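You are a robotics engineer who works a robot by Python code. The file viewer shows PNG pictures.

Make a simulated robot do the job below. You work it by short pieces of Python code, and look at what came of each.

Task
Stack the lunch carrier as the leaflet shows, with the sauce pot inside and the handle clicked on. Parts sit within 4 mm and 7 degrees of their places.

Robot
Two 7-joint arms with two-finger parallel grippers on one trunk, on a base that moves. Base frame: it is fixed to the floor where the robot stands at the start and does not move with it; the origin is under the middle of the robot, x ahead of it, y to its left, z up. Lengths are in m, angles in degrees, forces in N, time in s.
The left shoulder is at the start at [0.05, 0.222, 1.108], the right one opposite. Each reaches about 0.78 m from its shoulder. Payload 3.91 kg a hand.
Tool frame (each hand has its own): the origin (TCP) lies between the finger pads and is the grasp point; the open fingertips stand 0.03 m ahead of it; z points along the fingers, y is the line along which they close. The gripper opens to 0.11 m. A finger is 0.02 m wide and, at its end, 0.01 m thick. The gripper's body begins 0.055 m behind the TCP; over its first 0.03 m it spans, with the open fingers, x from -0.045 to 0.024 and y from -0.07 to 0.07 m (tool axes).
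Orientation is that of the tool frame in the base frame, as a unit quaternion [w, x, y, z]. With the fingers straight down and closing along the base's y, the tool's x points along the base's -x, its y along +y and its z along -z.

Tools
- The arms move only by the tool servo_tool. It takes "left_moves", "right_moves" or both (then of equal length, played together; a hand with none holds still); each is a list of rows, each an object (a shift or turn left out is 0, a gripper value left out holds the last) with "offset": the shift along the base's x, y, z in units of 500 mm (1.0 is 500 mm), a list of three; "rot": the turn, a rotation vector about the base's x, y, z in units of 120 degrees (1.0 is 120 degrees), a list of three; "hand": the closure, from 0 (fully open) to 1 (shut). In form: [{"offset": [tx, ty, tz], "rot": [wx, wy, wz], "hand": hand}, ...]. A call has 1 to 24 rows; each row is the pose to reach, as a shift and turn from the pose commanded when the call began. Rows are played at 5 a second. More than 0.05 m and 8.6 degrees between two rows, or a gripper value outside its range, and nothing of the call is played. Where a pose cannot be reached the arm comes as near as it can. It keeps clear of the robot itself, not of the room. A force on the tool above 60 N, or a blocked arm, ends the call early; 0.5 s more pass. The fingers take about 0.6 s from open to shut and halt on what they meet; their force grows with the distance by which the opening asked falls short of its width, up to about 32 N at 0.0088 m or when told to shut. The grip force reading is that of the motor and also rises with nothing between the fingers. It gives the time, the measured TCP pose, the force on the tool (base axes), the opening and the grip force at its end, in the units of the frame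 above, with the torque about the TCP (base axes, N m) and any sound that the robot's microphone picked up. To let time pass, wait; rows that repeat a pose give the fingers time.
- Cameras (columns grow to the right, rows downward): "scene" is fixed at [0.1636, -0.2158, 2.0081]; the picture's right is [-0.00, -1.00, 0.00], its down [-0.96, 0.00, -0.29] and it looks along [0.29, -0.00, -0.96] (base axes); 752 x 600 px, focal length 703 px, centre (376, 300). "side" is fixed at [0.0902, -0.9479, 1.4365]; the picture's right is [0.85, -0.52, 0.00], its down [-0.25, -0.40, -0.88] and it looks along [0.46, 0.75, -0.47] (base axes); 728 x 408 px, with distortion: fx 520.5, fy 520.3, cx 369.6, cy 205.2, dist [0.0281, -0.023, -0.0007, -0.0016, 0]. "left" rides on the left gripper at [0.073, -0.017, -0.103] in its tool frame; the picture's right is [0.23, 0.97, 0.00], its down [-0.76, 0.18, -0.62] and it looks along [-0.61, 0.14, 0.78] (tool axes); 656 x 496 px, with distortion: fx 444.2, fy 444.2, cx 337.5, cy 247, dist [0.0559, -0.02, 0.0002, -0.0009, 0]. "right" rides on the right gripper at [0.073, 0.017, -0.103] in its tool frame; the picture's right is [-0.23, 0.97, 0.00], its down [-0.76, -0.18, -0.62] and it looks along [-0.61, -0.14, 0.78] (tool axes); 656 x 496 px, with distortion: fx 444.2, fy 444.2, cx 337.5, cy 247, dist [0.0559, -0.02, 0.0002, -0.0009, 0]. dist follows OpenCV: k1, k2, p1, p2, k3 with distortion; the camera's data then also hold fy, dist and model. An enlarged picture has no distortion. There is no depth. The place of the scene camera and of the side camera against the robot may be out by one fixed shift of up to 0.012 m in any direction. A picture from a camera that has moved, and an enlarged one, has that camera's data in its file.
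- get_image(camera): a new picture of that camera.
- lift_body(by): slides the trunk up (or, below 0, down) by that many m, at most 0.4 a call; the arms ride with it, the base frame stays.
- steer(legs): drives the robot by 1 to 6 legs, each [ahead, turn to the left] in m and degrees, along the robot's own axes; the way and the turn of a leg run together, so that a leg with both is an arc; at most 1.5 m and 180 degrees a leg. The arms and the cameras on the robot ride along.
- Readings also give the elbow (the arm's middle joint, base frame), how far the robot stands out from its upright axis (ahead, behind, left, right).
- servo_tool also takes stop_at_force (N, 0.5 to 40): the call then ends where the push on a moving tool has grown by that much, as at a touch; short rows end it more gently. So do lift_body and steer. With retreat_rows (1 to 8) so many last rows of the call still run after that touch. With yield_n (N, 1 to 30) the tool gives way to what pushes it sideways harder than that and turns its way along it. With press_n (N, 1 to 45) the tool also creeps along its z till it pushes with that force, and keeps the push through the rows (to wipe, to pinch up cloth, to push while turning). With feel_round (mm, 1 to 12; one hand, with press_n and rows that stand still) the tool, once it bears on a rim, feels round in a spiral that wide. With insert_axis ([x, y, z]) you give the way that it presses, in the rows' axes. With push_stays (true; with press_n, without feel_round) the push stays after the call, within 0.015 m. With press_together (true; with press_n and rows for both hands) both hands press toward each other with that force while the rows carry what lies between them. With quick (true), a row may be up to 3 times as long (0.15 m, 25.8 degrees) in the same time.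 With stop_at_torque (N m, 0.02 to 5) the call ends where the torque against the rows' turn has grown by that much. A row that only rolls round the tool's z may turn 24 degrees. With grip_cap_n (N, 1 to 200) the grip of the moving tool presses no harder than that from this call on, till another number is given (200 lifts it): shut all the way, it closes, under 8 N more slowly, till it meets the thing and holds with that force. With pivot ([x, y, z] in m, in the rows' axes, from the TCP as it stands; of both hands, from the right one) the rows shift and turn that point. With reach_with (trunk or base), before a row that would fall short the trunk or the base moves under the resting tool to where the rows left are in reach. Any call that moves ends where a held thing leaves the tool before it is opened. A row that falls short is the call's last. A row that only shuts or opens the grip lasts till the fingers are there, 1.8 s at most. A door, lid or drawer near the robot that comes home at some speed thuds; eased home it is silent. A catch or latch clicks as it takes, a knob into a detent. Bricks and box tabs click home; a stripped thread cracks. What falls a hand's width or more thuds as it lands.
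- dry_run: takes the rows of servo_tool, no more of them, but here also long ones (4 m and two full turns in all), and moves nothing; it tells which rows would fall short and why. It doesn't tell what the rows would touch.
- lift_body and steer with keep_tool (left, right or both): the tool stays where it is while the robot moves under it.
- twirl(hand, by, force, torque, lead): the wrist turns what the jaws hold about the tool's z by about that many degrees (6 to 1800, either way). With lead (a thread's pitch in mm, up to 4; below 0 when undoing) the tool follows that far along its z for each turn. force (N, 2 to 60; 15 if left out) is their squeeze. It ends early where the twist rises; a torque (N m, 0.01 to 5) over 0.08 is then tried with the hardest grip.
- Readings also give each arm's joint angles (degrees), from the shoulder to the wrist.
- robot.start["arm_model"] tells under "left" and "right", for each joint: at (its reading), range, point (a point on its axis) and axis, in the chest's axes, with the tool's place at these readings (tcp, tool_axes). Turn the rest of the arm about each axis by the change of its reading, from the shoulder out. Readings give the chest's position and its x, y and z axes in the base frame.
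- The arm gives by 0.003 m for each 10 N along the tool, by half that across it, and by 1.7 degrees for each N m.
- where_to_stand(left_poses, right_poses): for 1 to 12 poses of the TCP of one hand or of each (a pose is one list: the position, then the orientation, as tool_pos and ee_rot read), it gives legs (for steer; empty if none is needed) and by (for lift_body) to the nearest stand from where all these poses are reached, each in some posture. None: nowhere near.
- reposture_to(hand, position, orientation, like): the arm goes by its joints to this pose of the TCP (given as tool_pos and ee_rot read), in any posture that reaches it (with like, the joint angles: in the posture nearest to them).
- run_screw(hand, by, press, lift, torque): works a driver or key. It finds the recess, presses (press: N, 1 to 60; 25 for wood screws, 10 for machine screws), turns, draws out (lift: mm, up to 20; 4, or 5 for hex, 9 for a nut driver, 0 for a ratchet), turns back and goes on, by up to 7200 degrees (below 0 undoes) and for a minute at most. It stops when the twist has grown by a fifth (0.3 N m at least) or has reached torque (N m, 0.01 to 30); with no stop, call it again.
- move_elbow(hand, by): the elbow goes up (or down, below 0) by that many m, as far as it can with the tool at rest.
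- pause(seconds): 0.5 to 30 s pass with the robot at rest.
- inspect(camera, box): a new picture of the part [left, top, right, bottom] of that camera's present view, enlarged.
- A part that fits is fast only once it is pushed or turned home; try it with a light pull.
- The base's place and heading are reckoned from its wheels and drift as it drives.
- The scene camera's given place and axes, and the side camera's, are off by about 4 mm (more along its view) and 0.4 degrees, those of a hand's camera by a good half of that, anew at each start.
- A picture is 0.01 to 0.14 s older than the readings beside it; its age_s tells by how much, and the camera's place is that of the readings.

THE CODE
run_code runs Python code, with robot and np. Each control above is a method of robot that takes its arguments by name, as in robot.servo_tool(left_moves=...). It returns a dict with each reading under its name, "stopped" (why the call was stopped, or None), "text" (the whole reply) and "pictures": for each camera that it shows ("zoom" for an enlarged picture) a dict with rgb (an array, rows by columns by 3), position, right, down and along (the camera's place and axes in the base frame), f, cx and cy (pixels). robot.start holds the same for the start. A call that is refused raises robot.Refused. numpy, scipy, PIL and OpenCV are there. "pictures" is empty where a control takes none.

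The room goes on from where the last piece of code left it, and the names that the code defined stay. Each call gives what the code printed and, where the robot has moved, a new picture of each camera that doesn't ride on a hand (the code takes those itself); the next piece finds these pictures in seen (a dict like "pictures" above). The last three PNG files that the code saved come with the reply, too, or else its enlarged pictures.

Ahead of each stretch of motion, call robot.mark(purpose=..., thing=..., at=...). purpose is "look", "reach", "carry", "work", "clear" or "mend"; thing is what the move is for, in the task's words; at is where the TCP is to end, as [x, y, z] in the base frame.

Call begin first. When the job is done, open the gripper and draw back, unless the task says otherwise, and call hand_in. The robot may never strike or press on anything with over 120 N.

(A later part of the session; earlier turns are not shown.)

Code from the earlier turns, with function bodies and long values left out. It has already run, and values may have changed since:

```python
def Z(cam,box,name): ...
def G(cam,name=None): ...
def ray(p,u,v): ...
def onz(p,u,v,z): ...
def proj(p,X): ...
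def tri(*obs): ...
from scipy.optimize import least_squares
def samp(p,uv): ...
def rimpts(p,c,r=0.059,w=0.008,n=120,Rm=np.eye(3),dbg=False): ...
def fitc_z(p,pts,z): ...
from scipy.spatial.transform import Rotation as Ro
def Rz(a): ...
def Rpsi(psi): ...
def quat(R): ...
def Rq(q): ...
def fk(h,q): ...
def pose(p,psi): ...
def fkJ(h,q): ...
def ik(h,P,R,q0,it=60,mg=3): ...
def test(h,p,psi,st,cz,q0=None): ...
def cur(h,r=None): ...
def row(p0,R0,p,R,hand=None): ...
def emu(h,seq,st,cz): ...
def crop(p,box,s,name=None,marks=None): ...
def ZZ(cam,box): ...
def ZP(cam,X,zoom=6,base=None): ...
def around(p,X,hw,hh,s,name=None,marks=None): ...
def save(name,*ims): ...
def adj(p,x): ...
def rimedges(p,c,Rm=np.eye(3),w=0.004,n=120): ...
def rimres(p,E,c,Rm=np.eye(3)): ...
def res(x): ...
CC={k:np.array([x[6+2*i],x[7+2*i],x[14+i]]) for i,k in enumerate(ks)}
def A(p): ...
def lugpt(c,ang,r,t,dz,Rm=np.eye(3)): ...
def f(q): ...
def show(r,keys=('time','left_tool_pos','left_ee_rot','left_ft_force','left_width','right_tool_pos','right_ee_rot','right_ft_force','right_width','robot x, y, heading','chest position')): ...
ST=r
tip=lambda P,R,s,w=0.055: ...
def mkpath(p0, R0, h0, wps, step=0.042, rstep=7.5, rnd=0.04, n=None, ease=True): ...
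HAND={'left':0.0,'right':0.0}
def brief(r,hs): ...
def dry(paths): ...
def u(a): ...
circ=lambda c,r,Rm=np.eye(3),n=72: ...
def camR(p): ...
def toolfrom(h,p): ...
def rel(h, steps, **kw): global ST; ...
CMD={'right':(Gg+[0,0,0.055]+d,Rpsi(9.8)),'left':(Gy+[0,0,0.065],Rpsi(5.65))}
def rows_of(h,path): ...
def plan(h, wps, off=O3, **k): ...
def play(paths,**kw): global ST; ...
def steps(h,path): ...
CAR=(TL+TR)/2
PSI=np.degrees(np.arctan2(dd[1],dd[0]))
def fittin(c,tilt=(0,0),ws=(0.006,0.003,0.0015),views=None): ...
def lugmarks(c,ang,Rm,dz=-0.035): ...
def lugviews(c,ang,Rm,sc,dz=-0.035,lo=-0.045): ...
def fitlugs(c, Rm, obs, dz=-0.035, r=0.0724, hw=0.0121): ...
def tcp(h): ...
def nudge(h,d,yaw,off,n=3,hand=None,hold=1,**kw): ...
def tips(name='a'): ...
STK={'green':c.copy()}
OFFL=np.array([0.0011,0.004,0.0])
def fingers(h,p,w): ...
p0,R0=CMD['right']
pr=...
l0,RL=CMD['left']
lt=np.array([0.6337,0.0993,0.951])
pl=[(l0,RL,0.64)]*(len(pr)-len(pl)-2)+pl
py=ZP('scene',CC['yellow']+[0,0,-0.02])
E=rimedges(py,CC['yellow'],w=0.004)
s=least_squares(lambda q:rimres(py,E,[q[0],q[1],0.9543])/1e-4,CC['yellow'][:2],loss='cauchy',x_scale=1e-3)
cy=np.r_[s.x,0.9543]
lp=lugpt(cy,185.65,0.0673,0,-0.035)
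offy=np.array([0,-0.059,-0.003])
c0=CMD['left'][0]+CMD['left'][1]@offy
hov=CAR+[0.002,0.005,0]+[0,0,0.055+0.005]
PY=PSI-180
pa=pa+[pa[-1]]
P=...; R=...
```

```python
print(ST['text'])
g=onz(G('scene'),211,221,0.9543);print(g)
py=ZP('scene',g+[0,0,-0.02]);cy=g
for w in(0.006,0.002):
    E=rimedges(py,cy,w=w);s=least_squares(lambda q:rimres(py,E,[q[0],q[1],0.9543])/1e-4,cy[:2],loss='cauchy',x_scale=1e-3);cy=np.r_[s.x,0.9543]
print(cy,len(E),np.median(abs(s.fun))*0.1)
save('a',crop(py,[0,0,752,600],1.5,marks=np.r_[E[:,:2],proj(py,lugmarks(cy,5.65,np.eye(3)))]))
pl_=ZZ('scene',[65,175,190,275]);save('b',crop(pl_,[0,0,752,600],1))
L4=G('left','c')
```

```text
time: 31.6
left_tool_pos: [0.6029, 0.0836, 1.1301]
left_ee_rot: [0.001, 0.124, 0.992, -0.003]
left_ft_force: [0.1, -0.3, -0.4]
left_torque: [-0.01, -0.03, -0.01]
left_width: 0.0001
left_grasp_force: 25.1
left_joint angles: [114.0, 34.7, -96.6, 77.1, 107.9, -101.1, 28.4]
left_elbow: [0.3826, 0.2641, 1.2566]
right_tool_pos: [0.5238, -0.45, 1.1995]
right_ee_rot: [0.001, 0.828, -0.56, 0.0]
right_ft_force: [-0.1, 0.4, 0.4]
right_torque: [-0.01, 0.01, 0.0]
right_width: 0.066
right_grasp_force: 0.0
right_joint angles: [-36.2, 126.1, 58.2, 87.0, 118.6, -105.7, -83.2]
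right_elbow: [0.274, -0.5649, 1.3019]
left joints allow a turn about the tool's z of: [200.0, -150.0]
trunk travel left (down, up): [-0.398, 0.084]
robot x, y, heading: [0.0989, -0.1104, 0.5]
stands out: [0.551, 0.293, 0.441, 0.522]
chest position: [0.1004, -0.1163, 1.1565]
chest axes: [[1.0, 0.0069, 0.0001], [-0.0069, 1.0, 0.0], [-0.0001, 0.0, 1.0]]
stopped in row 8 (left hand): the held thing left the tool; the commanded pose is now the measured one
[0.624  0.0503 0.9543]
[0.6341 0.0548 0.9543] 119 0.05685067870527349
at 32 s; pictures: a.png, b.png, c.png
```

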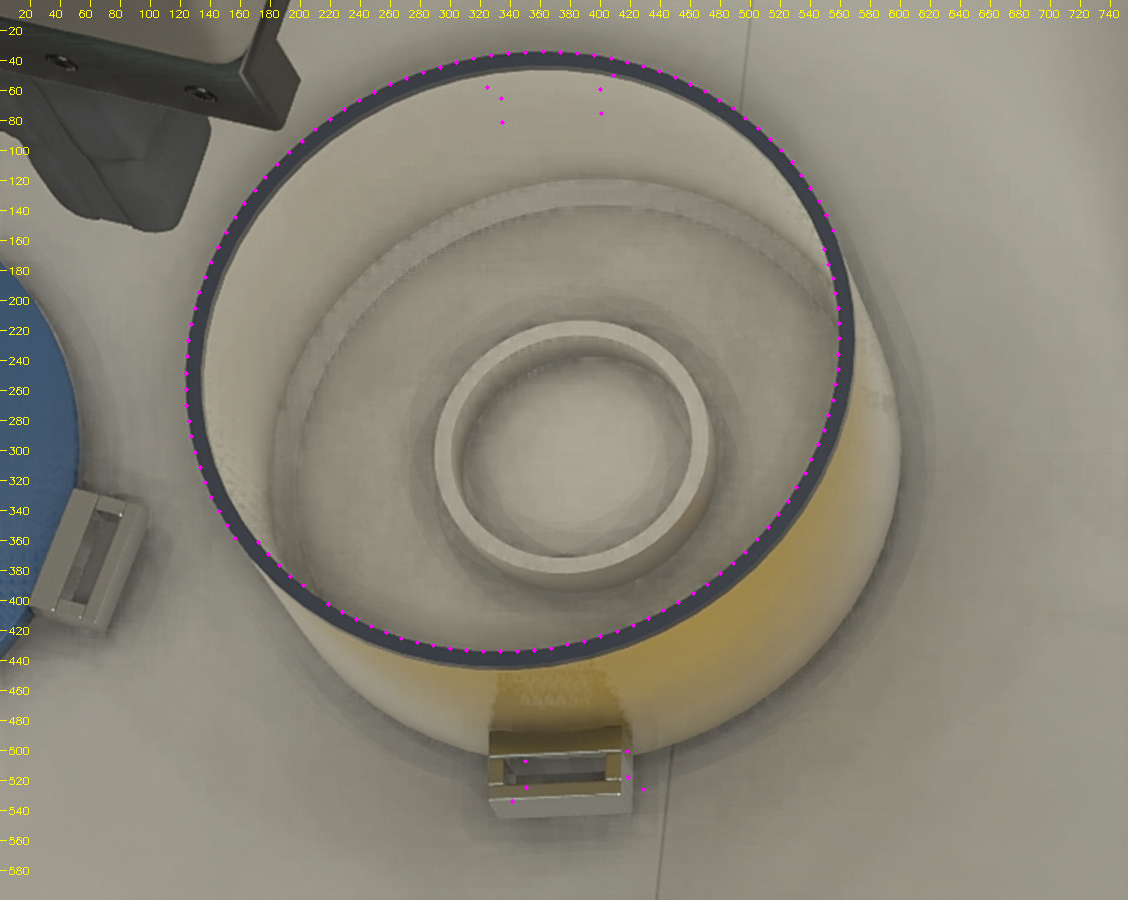

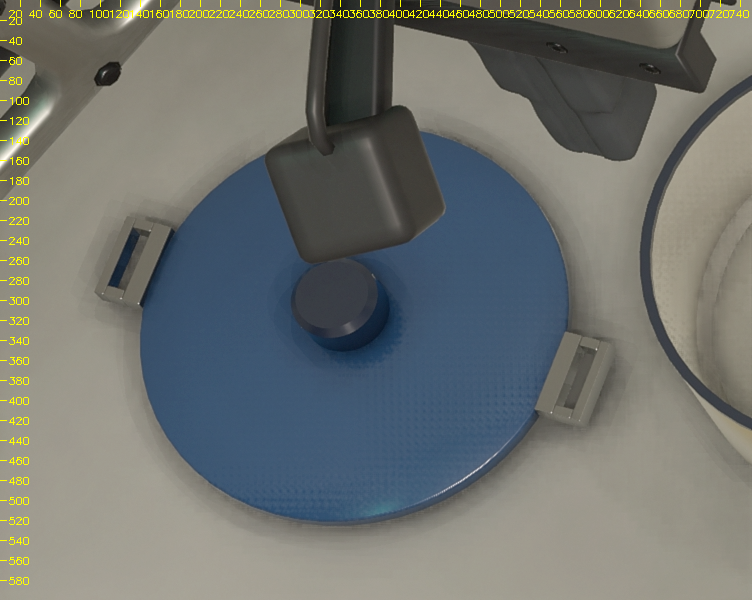

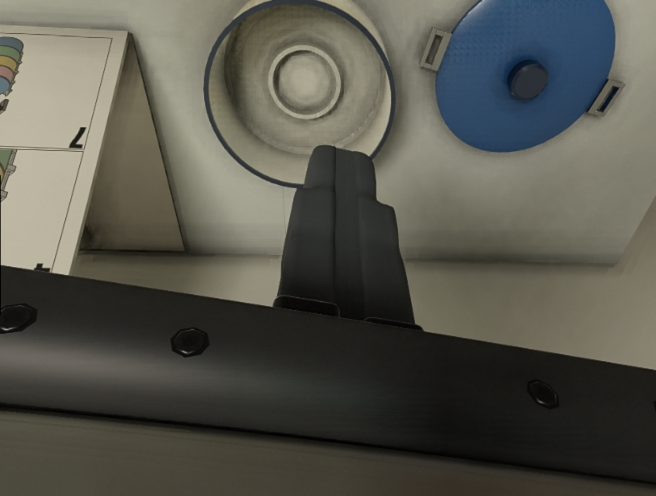

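```python
def f(q):
    P=[lugpt(cy,q[0],q[1],-0.0121,-0.035),lugpt(cy,q[0],q[1],0.0121,-0.035)]
    return (proj(py,np.array(P))-[(326,533.5),(414,528.5)]).ravel()
s=least_squares(f,[182,0.0724],x_scale=[1,.001]);print(s.x,s.fun)
ay=s.x[0]-180;CC['yellow']=cy
Gy=cy+0.059*u(ay+90)+OFFL+[0,0.0008,-0.0105]
HAND['left']=1.0
pa=plan('left',[(Gy+[0,0,0.10],Rpsi(ay),0.72),(Gy+[0,0,0.05],Rpsi(ay),0.72),(Gy,Rpsi(ay),0.76)],step=0.03,rnd=0.025)
pa+=[(Gy,Rpsi(ay),0.85),(Gy,Rpsi(ay),1.0)]
print(np.array([np.r_[p,g] for p,R,g in pa]))
robot.mark(purpose='mend',thing='yellow tin',at=list(Gy))
r=play({'left':pa})
L5=G('left','a')
```

```text
[182.5256   0.0725] [-0.1024 -0.4765  0.2509  0.4787]
[[0.6072 0.0887 1.1174 0.9589]
 [0.6152 0.098  1.0944 0.8843]
 [0.6231 0.1073 1.0714 0.8096]
 [0.6298 0.1153 1.0476 0.7457]
 [0.6325 0.1185 1.022  0.7204]
 [0.6326 0.1185 0.9959 0.7242]
 [0.6326 0.1185 0.9699 0.7392]
 [0.6326 0.1185 0.9516 0.7537]
 [0.6326 0.1185 0.9438 0.76  ]
 [0.6326 0.1185 0.9438 0.85  ]
 [0.6326 0.1185 0.9438 1.    ]]
left cmd [0.6326 0.1185 0.9438] err mm [-2.1587  0.2756 -1.1   ]
t 34.7 stopped: None
left [0.6304 0.1188 0.9427] psi 2.29 z-axis [ 0.002  0.    -1.   ] F [0.4, -0.3, 0.7] T [0.0, -0.04, 0.0] w 0.0038 g 31.9
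  | left joints allow a turn about the tool's z of: [210.0, -130.0]
  | chest position: [0.1003, -0.1164, 1.1528]
at 35 s; pictures: scene, side, a.png
```

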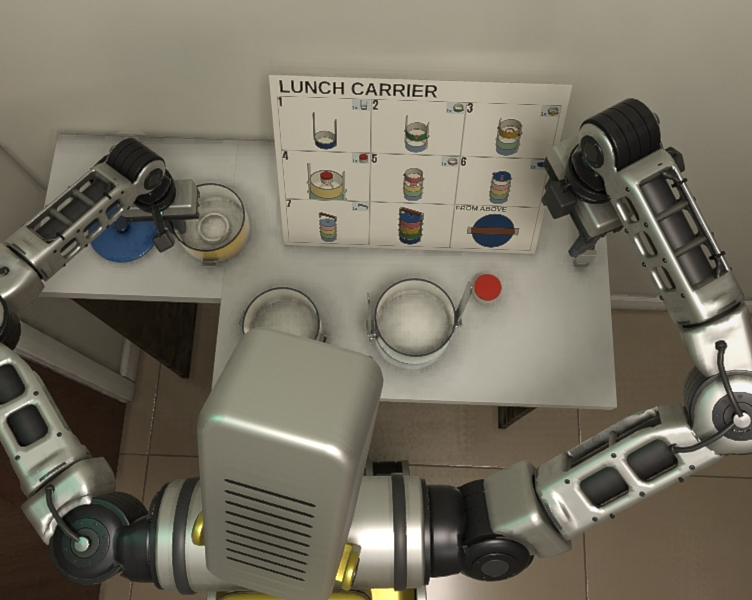

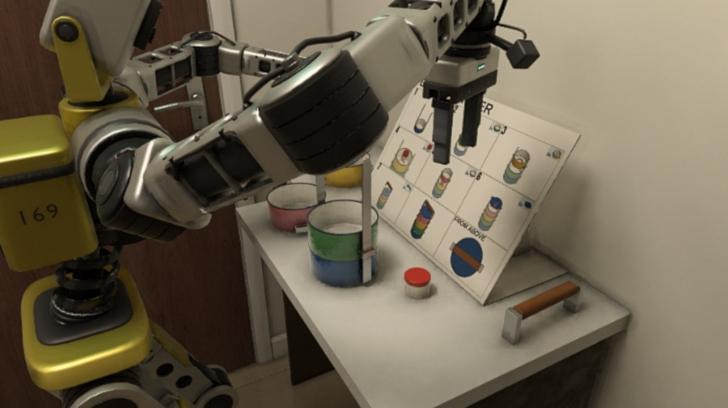

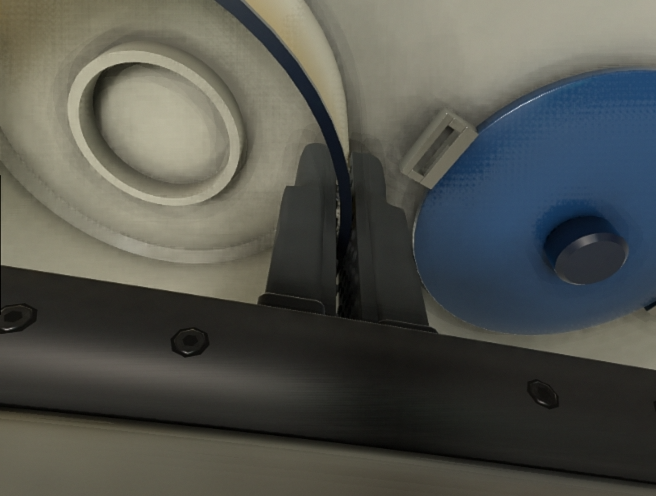

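```python
p0,R0=CMD['left']
robot.mark(purpose='carry',thing='yellow tin',at=[0.507,-0.263,1.05])
r=play({'left':[(p0+[0,0,z],R0,1) for z in(0.003,0.009,0.017,0.025)]})
L6=G('left')
save('a',crop(L5,[0,0,420,330],1.5),crop(L6,[0,0,420,330],1.5))
P,R=toolfrom('left',L6)
g=P-OFFL+R@np.array([0,-0.059,-0.011])
py=ZP('scene',g+[0,0,-0.02]);c,Rm,V,Es=fittin(g,views=[py,ZZ('scene',[130,150,300,285])],ws=(0.004,0.002));print(g)
save('b',crop(py,[0,0,752,600],1.4,marks=np.r_[Es[0][:,:2],proj(py,lugmarks(c,ay,Rm))]))
```

```text
left cmd [0.6326 0.1185 0.9688] err mm [-2.3587 -0.1244  0.8   ]
t 35.9 stopped: None
left [0.6302 0.1184 0.9696] psi 2.41 z-axis [ 0.002  0.002 -1.   ] F [-1.2, -1.0, -2.2] T [0.11, 0.01, 0.01] w 0.0039 g 31.9
  | left joints allow a turn about the tool's z of: [210.0, -130.0]
  | chest position: [0.1005, -0.1164, 1.1528]
rim [0.631  0.0558 0.9812] tilt deg [0.4715 0.0862] [133, 129] res mm 0.039
[0.6324 0.0574 0.9782]
at 36 s; pictures: scene, side, a.png, b.png
```

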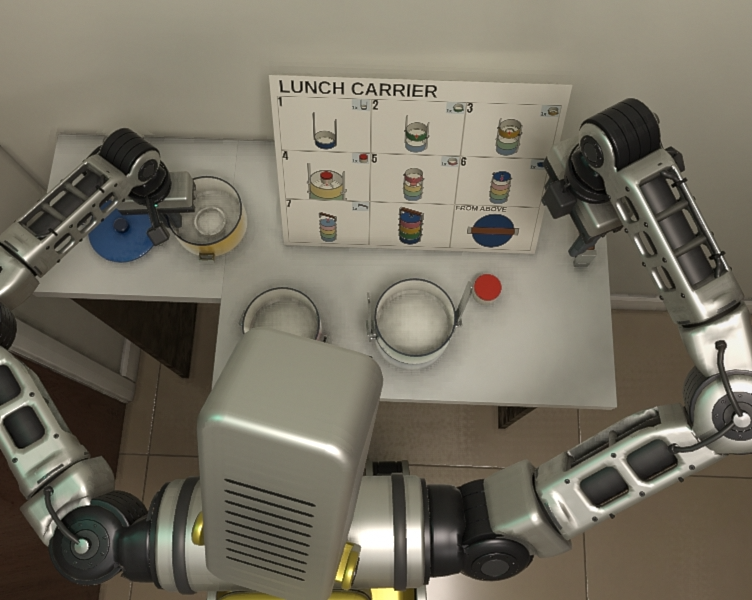

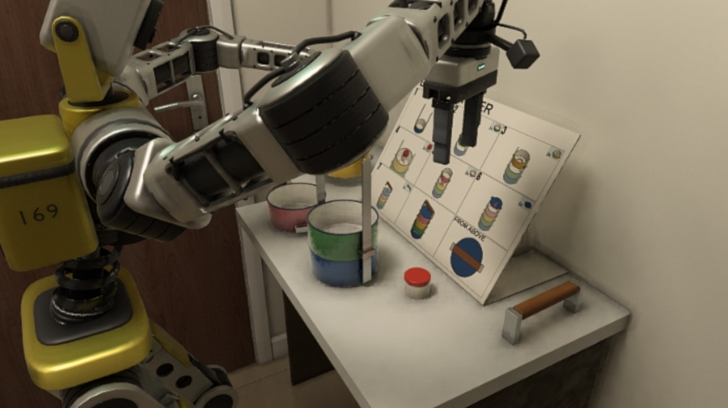

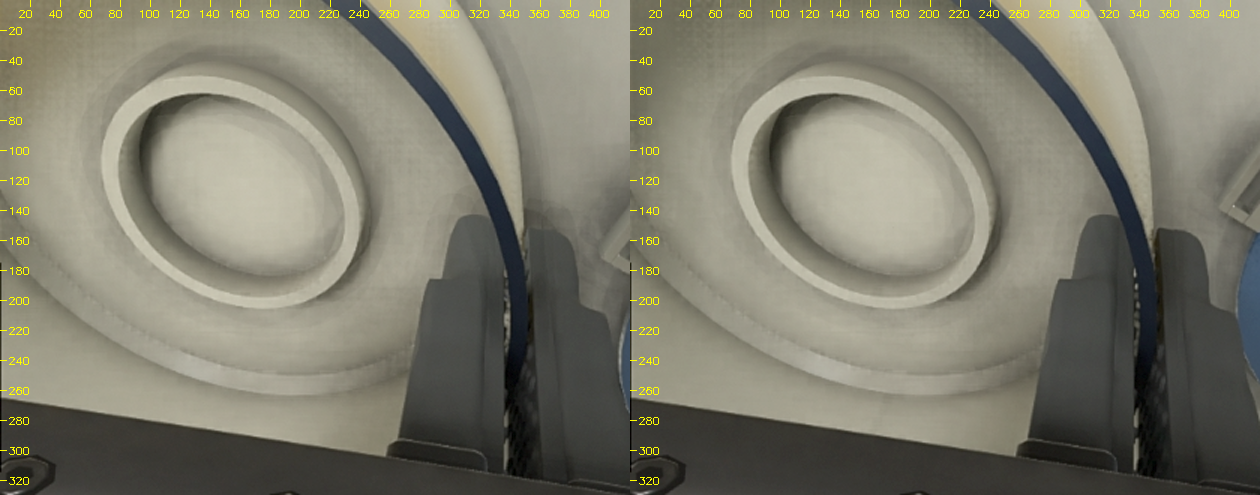

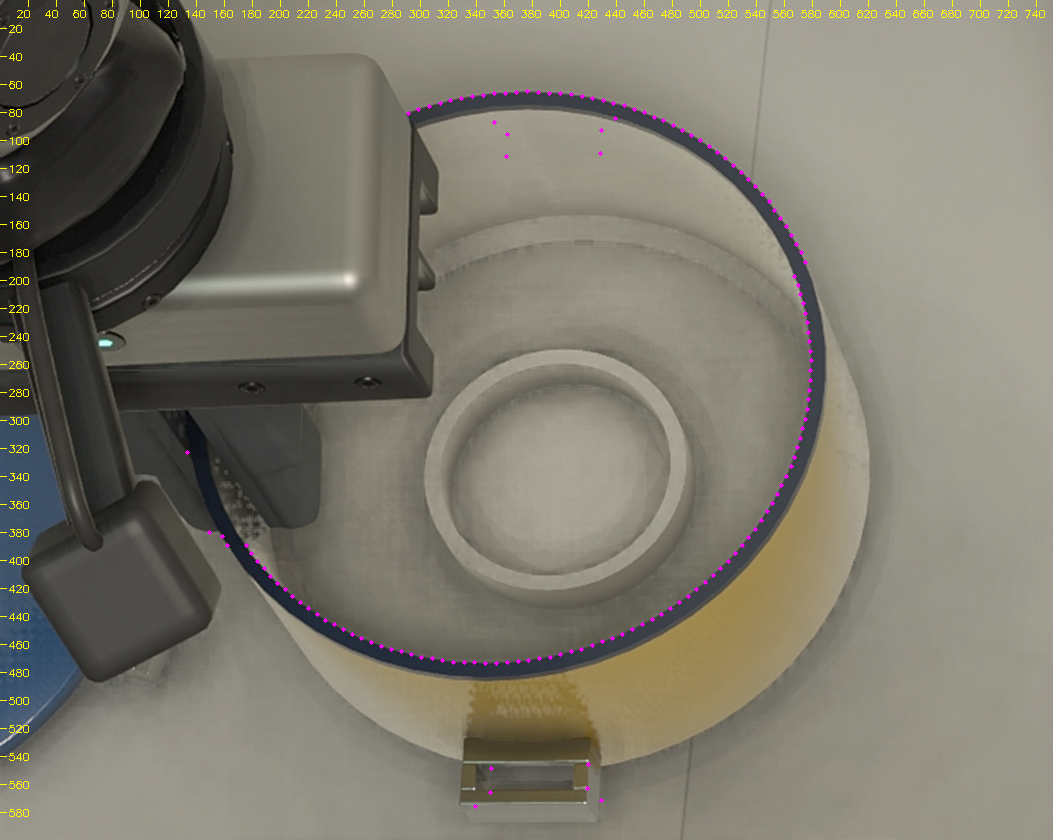

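```python
offy=np.array([0,-0.059,-0.0115])
c0=CMD['left'][0]+CMD['left'][1]@offy
hov=CAR+[0.002,0.005,0]+[0,0,0.055+0.005]
PY=PSI-180+2.1
pa=plan('left',[(c0+[0,0,0.04],Rpsi(2.5),1),([0.56,0.025,1.19],Rpsi(-25),1),([0.475,-0.09,1.218],Rpsi(-58),1),([hov[0],hov[1]+0.03,1.215],Rpsi(PY+3),1),(hov,Rpsi(PY),1)],off=offy,step=0.029,rstep=6,rnd=0.05)
pa=pa+[pa[-1]]
print(steps('left',pa))
if dry({'left':pa}):
    r=play({'left':pa})
    if not r['stopped']:
        c,Rm,V,Es=fittin(hov-[0.002,0.005,0]);sd=lugviews(c,PSI,Rm,V[0]);print((CAR-c)*1e3)
        P,R=tcp('left');print(P,(P-CMD['left'][0])*1e3,np.degrees(Ro.from_matrix(R@CMD['left'][1].T).as_rotvec()))
```

```text
(np.float64(0.03227104388606282), np.float64(5.921816831192432))
22 rows: every row is in reach
left cmd [ 0.5063 -0.261   1.1826] err mm [-2.1303  1.4266  1.4665]
t 40.5 stopped: None
left [ 0.5042 -0.2596  1.1841] psi -82.13 z-axis [ 0.0034 -0.0083 -1.    ] F [-0.4, 0.2, -1.5] T [0.01, -0.09, 0.01] w 0.0039 g 31.4
  | left joints allow a turn about the tool's z of: [160.0, -140.0]
  | chest position: [0.1001, -0.1144, 1.1539]
rim [ 0.4446 -0.2752  1.1957] tilt deg [-0.3394 -0.2674] [102, 10] res mm 0.041
[  1.3001   0.9672 -61.5533]
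[ 0.5044 -0.2595  1.1831] [-1.91    1.5405  0.4379] [-0.4612 -0.0107 -0.0742]
at 41 s; pictures: scene, side, a.png, b.png
```

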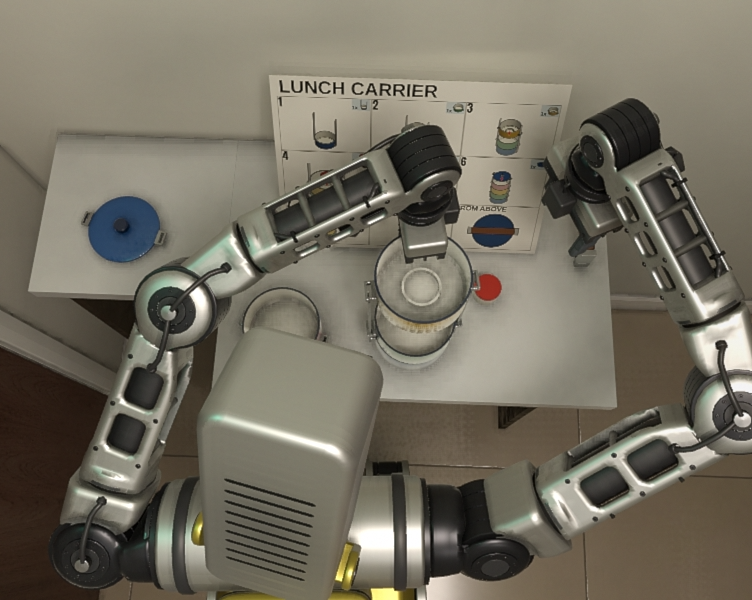

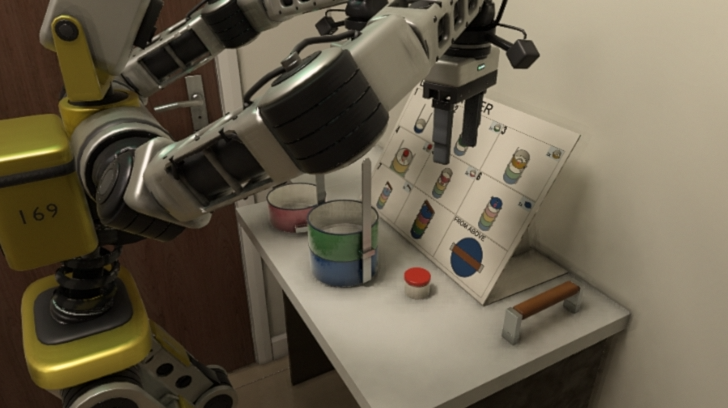

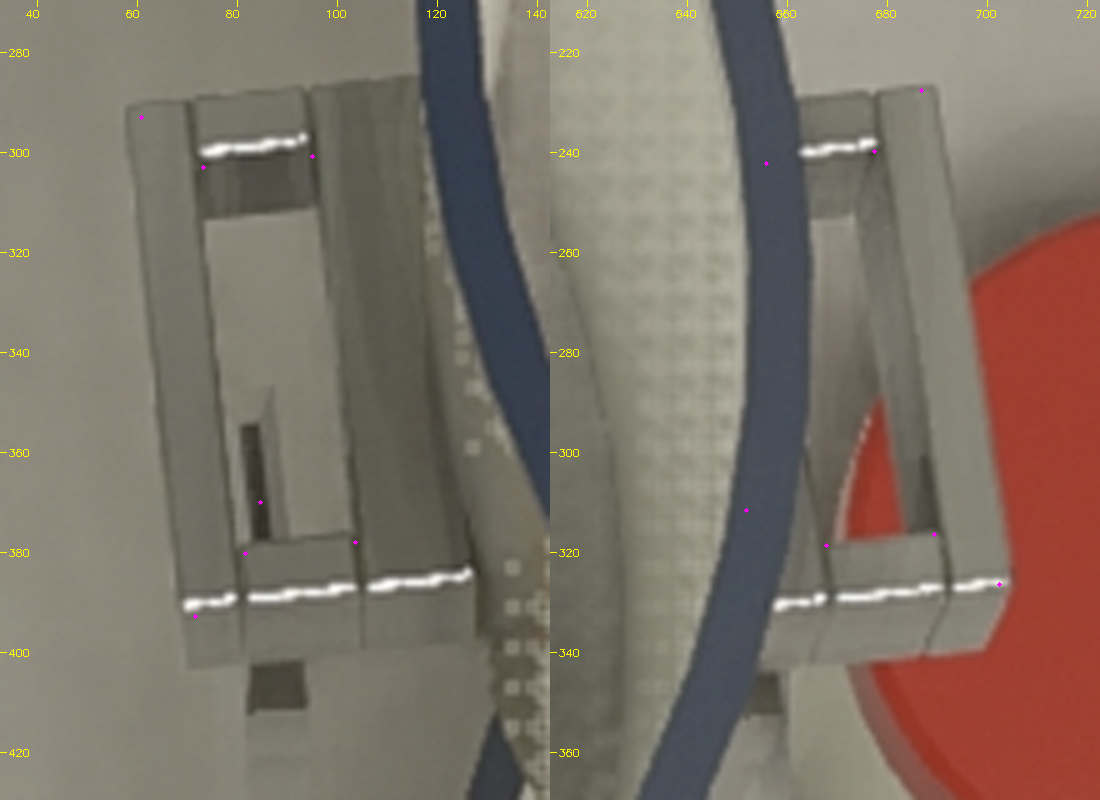

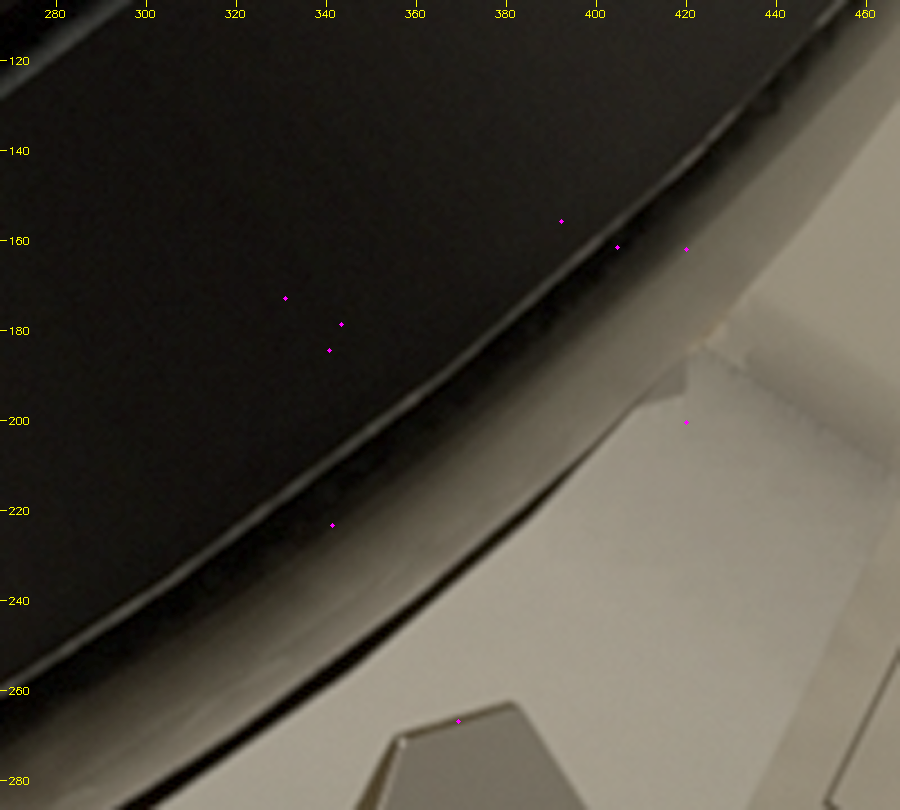

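```python
r=nudge('left',[0.0009,0.0012,-0.014],0.1,offy)
def fitscene(c,Rm=np.eye(3)):
    p=ZP('scene',np.array(c)+[0,0,-0.03],zoom=5.6)
    c,Rm,V,Es=fittin(c,views=[p],ws=(0.004,0.002));return c,Rm,p
c,Rm,p=fitscene(c+[0.0009,0.0012,-0.014])
sd=lugviews(c,PSI,Rm,p);print((CAR-c)*1e3)
P,R=tcp('left');print(P,(P-CMD['left'][0])*1e3,np.degrees(Ro.from_matrix(R@CMD['left'][1].T).as_rotvec()))
```

```text
left cmd [ 0.5072 -0.2597  1.1686] err mm [-0.1159  1.0247  1.6665]
t 41.5 stopped: None
left [ 0.5071 -0.2587  1.1703] psi -81.89 z-axis [-0.0017  0.0041 -1.    ] F [0.2, 0.3, -1.4] T [0.0, -0.08, -0.04] w 0.0039 g 32.3
  | left joints allow a turn about the tool's z of: [160.0, -180.0]
  | chest position: [0.1001, -0.1144, 1.1539]
rim [ 0.4478 -0.2745  1.1807] tilt deg [ 0.1987 -0.0564] [102] res mm 0.037
[ -1.9276   0.2538 -46.602 ]
[ 0.506  -0.2589  1.1705] [-1.243   0.8607  1.8884] [ 0.2089  0.265  -0.1349]
at 42 s; pictures: scene, side, a.png, b.png
```

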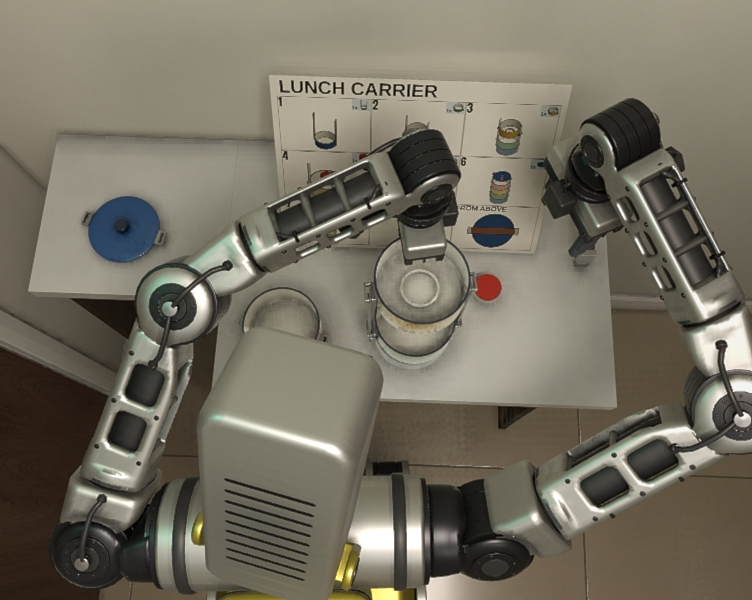

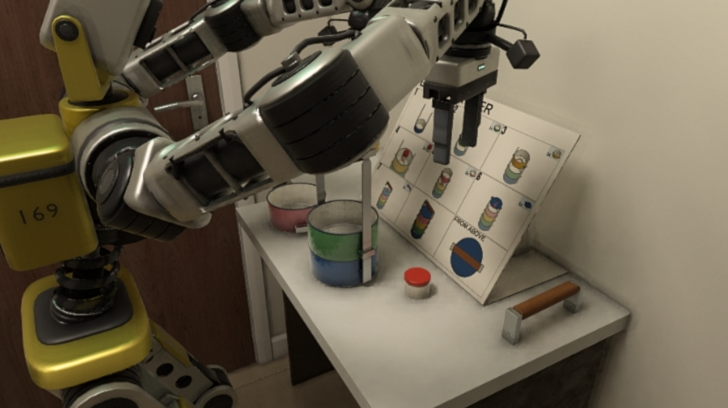

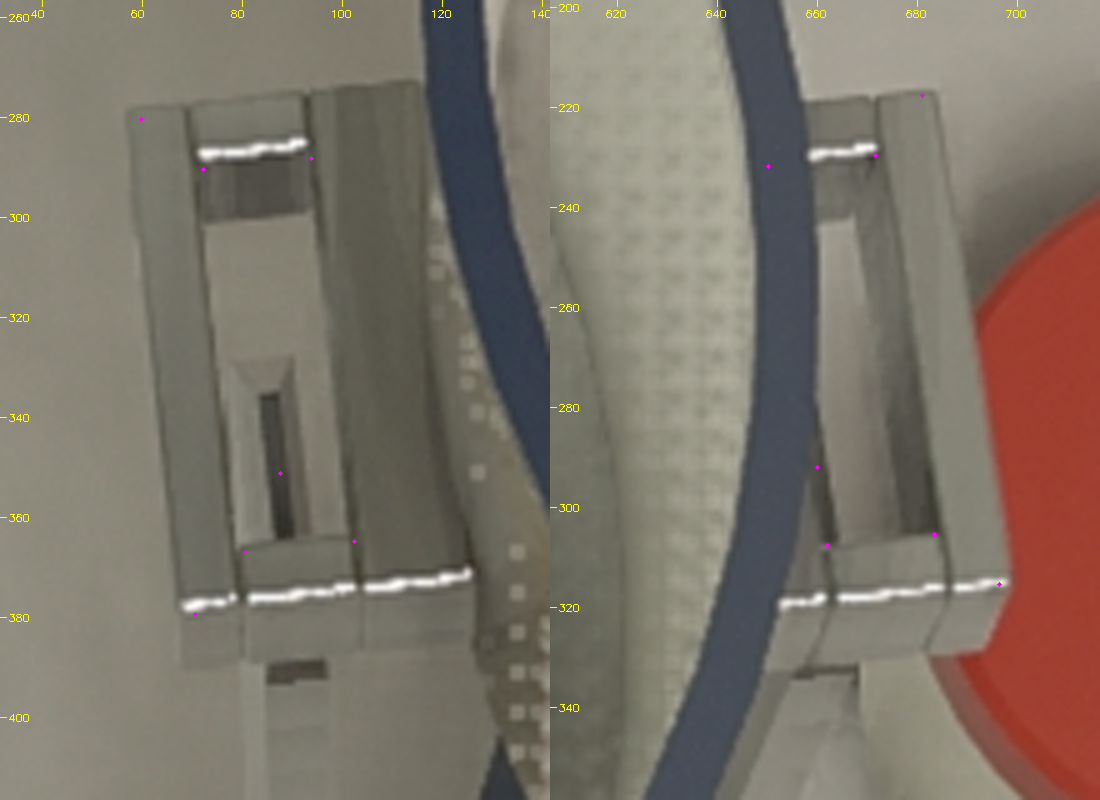

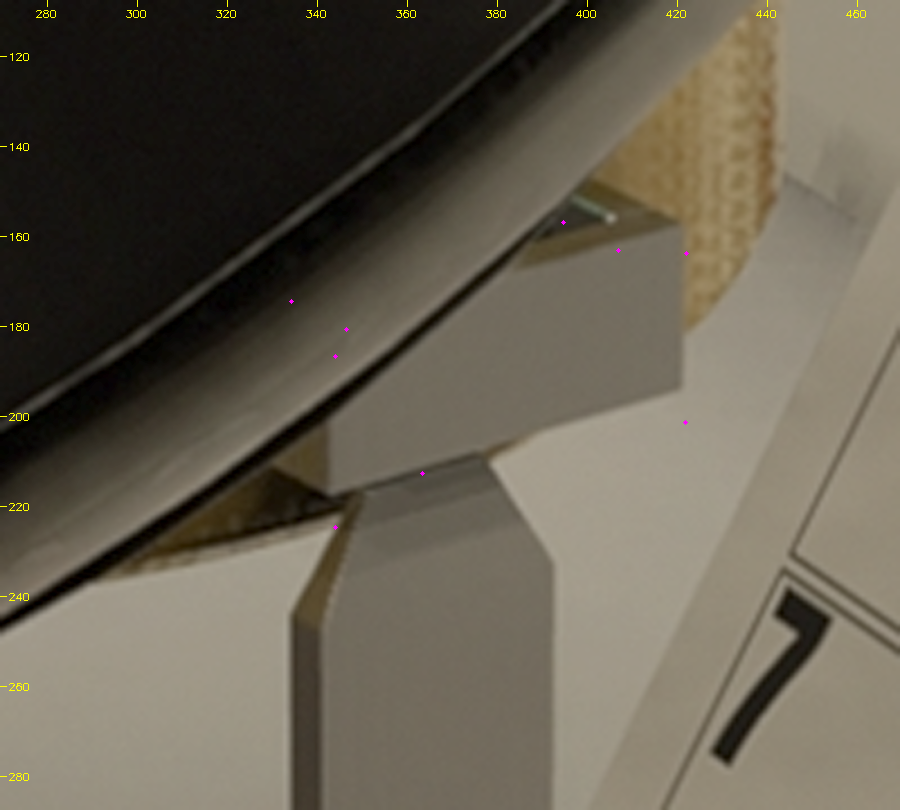

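```python
def slide(h,dxy,total,force=4):
    p0,R0=CMD[h];zs_=[0.002,0.012]+list(np.arange(0.035,total-0.012,0.025))+list(total+np.array([-0.008,-0.004,-0.001,0.002,0.005,0.008]))
    pa=[(p0+[dxy[0],dxy[1],-z],R0,1) for z in zs_]
    r=play({h:pa},stop_at_force=force)
    if r['stopped'] and 'row\'s line' in r['stopped']: CMD[h]=(np.r_[pa[-1][0][:2],cur(h)[0][2]],R0)
    return p0[2]-cur(h)[0][2]
dz=slide('left',[-0.0014,0.0],0.1235);print(dz)
tips()
c,Rm,V,Es=fittin(np.r_[CAR[:2],1.1825-dz]);print((CAR-c)*1e3)
p=A(ZP('side',[0.446,-0.274,1.0],zoom=3));save('b',crop(p,[100,0,628,408],2))
```

```text
left cmd [ 0.5058 -0.2597  1.0371] err mm [0.1841 0.6247 9.8665]
t 47.6 stopped: stopped in row 11 (left hand): the force on the tool changed by as much as was asked; the commanded pose now lies on the row's line, as far along as the tool got
left [ 0.506  -0.2591  1.047 ] psi -81.97 z-axis [ 0.  0. -1.] F [-1.1, -0.5, 0.6] T [-0.08, -0.08, 0.03] w 0.0039 g 31.5
  | left joints allow a turn about the tool's z of: [160.0, -180.0]
  | chest position: [0.1004, -0.1144, 1.158]
  | stopped in row 11 (left hand): the force on the tool changed by as much as was asked; the commanded pose now lies on the row's line, as far along as the tool got
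0.12163347566627536
rim [ 0.4457 -0.2744  1.0592] tilt deg [0.0968 0.1512] [91, 113] res mm 0.055
[ 0.2079  0.2125 74.9024]
at 48 s; pictures: scene, side, a.png, b.png
```

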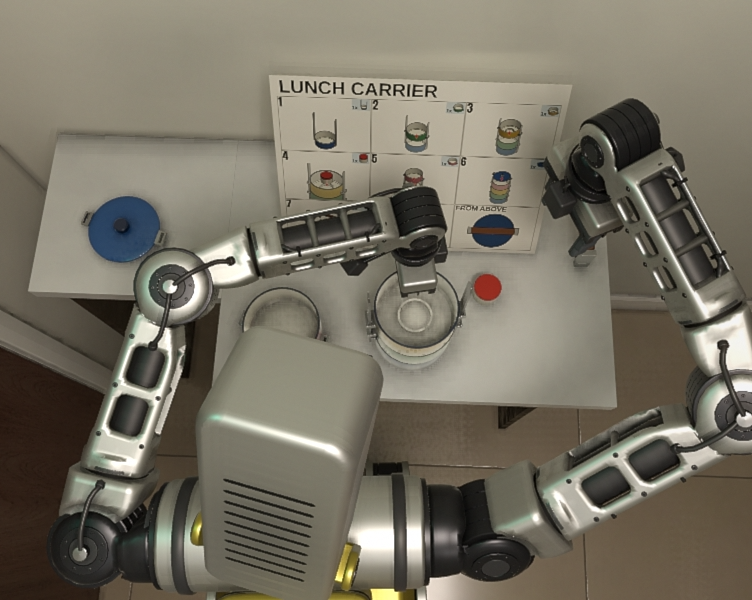

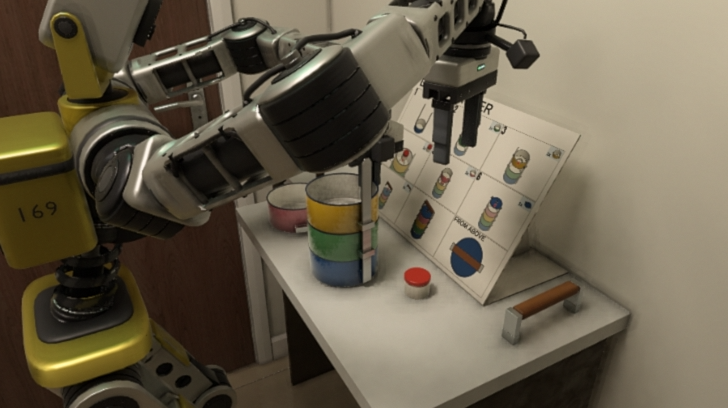

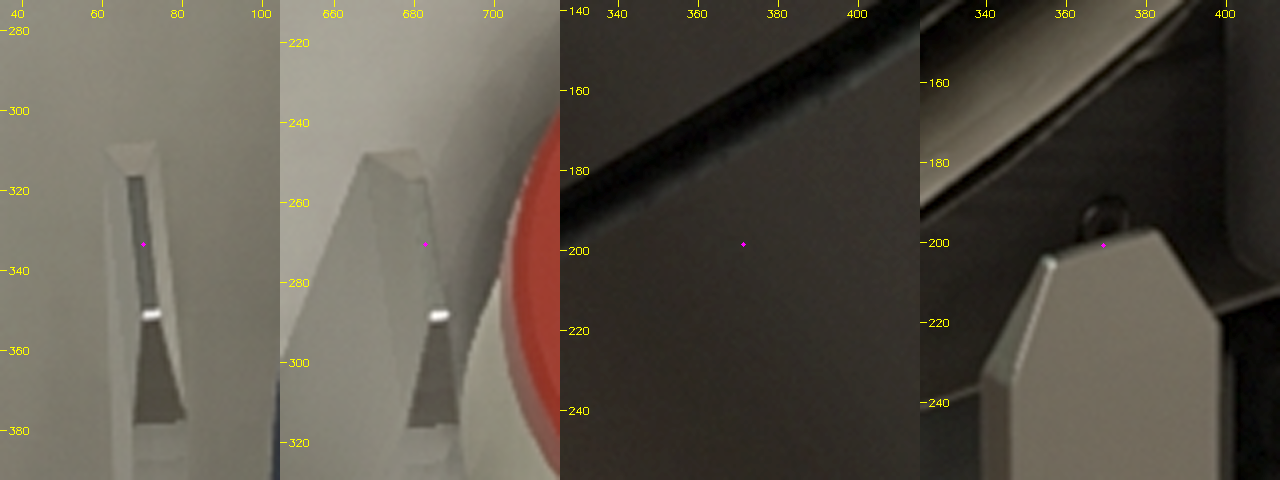

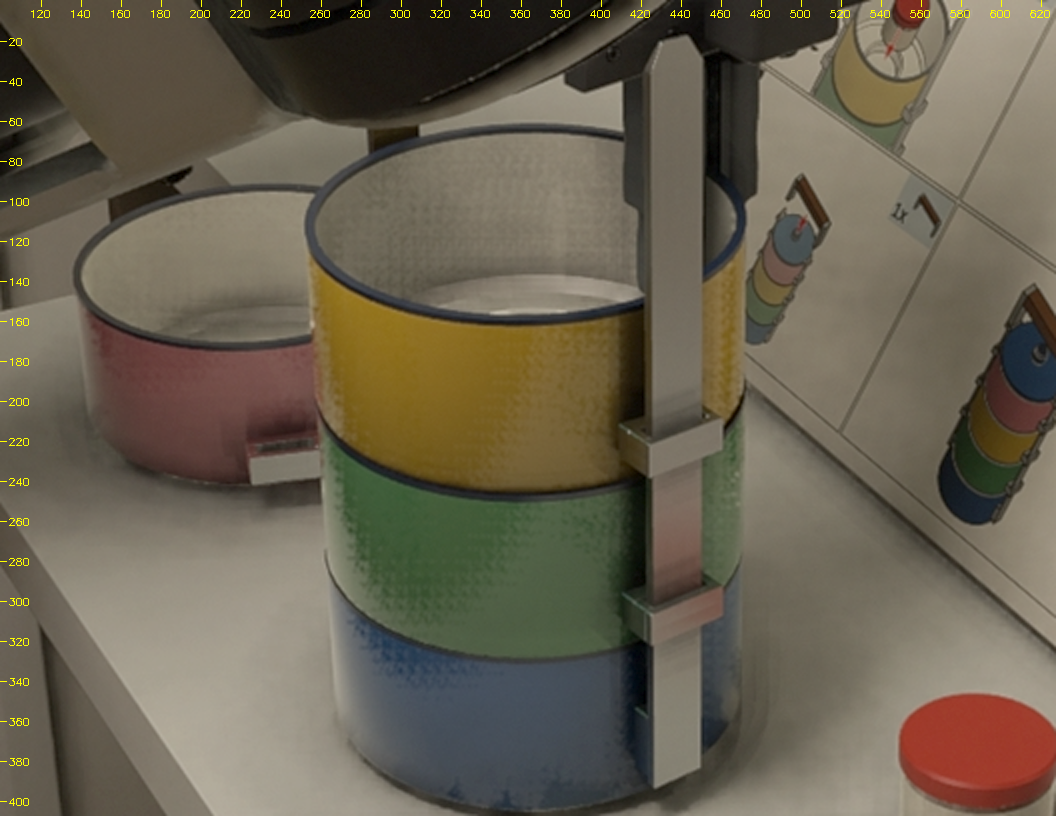

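```python
STK['yellow']=c.copy()
p0,R0=CMD['left'];HAND['left']=0.76
Gp=CC['pink']+0.059*u(342.9)+[0.0016,0.005,0]+[0,0,-0.010];PP=-107.1
pl=[(p0,R0,0.82),(p0+[0,0,0.003],R0,0.76)]+plan('left',[(p0+[0.003,0,0.125],R0,0.76),([0.512,-0.12,1.165],Rpsi(-100),0.7),(Gp+[0,0,0.13],Rpsi(PP),0.68),(Gp+[0,0,0.06],Rpsi(PP),0.68)],rnd=0.04)
POT=np.array([0.5162,-0.3976,0.9337]);OFF=np.array([0.0026,0.0085,-0.001])
Gs=POT+OFF+[0,0,0.012]
pr=plan('right',[(Gs+[0,-0.005,0.17],Rpsi(112),0.4),(Gs+[0,0,0.10],Rpsi(112),0.4),(Gs+[0,0,0.035],Rpsi(112),0.4)],step=0.035)
pr=[(CMD['right'][0],CMD['right'][1],0.4)]*(len(pl)-len(pr)-1)+pr
print(np.array([np.r_[a[0],b[0]] for a,b in zip(pl,pr+[pr[-1]])]))
if dry({'right':pr,'left':pl}):
    robot.mark(purpose='reach',thing='sauce pot',at=list(Gs))
    r=play({'right':pr,'left':pl})
    R7=G('right');L7=G('left')
    save('a',crop(L7,[0,0,656,496],1,marks=proj(L7,circ(CC['pink']+[0.0016,0.005,0],0.059))),crop(R7,[0,0,656,496],1,marks=proj(R7,circ(POT+OFF,0.0205,n=24))))
```

```text
[[ 0.5058 -0.2597  1.047   0.525  -0.45    1.2   ]
 [ 0.5058 -0.2597  1.05    0.525  -0.45    1.2   ]
 [ 0.5063 -0.2597  1.0683  0.525  -0.45    1.2   ]
 [ 0.5073 -0.2597  1.107   0.525  -0.45    1.2   ]
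 [ 0.5082 -0.2583  1.1456  0.524  -0.4406  1.1857]
 [ 0.5094 -0.2314  1.1695  0.5221 -0.4235  1.1596]
 [ 0.5103 -0.1928  1.1686  0.5203 -0.4072  1.1331]
 [ 0.5112 -0.1542  1.1665  0.5191 -0.3958  1.1041]
 [ 0.5112 -0.1195  1.1508  0.5188 -0.3912  1.0733]
 [ 0.5099 -0.1002  1.1177  0.5188 -0.3896  1.0421]
 [ 0.5085 -0.0874  1.0813  0.5188 -0.3891  1.0109]
 [ 0.5079 -0.082   1.043   0.5188 -0.3891  0.9891]
 [ 0.5079 -0.0819  1.0159  0.5188 -0.3891  0.9797]
 [ 0.5079 -0.0819  1.0043  0.5188 -0.3891  0.9797]]
14 rows: every row is in reach
right cmd [ 0.5188 -0.3891  0.9797] err mm [-1.8 -0.9 -0.7]
left cmd [ 0.5079 -0.0819  1.0043] err mm [-0.2863  0.6469  0.2673]
t 51.2 stopped: None
right [ 0.517 -0.39   0.979] psi 111.86 z-axis [-0.0011 -0.0017 -1.    ] F [-0.1, 0.2, -0.5] T [-0.01, 0.01, 0.04] w 0.066 g 0.1
left [ 0.5076 -0.0813  1.0046] psi -106.99 z-axis [ 0.0028 -0.0004 -1.    ] F [0.7, 0.4, -0.1] T [0.0, -0.04, 0.03] w 0.0348 g 0.1
  | left joints allow a turn about the tool's z of: [140.0, -230.0]
  | right joints allow a turn about the tool's z of: [250.0, -100.0]
  | chest position: [0.1004, -0.1144, 1.1576]
at 51 s; pictures: scene, side, a.png
```

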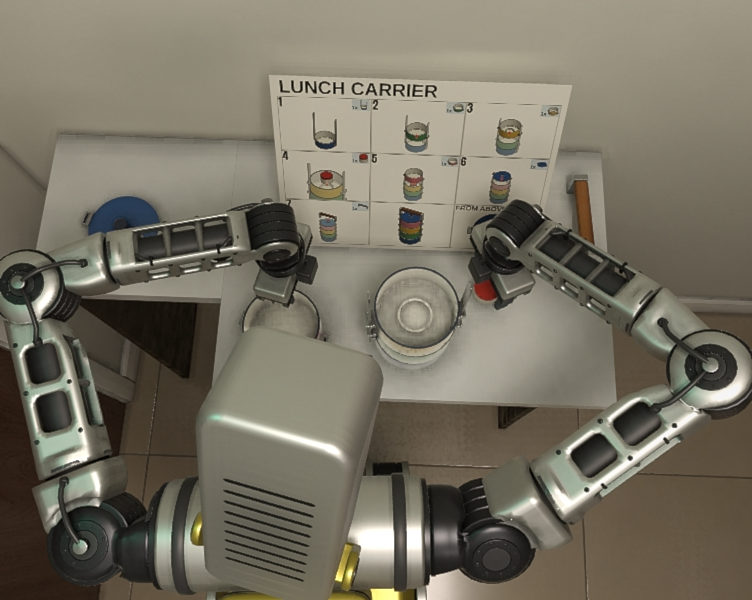

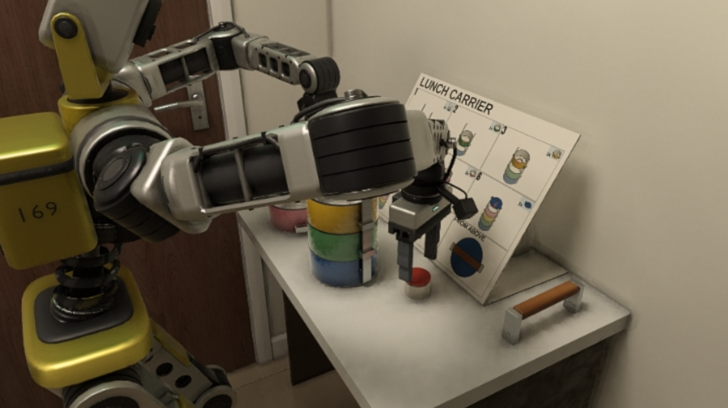

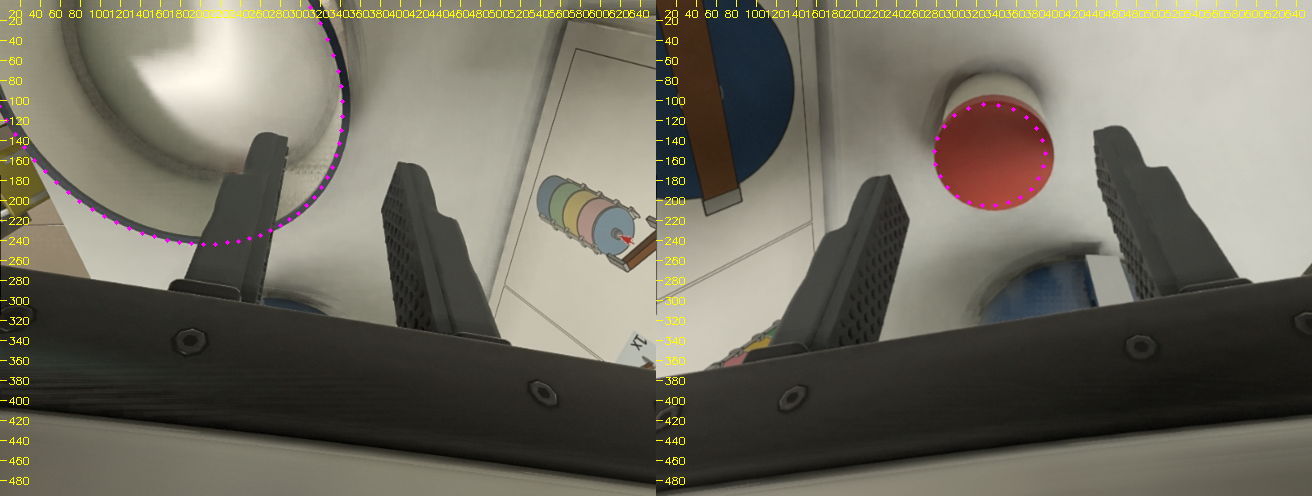

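```python
ps=ZP('scene',np.r_[CAR[:2],1.03]);c,Rm,V,Es=fittin(STK['yellow'],views=[ps],ws=(0.003,));YC=np.r_[STK['yellow'][:2],1.0592]
M=np.r_[circ(YC+[0,0,-0.041],0.026,n=24),circ(YC+[0,0,-0.041],0.023,n=24)]
save('a',around(ps,YC+[0,0,-0.045],140,140,3,marks=proj(ps,M)))
P,R=toolfrom('left',L6);cc=P+R@np.array([0,-0.059,-0.0115])
M=np.r_[circ(cc+[0,0,-0.041],0.026,n=24),circ(cc+[0,0,-0.041],0.023,n=24),circ(cc+[0,0,-0.051],0.023,n=12),circ(cc,0.059,n=72)]
save('b',crop(L6,[0,0,380,300],3,marks=proj(L6,M)))
sp=A(ZP('side',POT-[0,0,0.015]));M=np.r_[circ(POT-[0,0,0.0345],0.021,n=24),circ(POT,0.0205,n=24)]
save('c',around(sp,POT-[0,0,0.012],150,150,3,marks=proj(sp,M)))
```

```text
rim [ 0.446  -0.2746  1.0577] tilt deg [ 0.0521 -0.2399] [122] res mm 0.033
at 51 s; pictures: a.png, b.png, c.png
```

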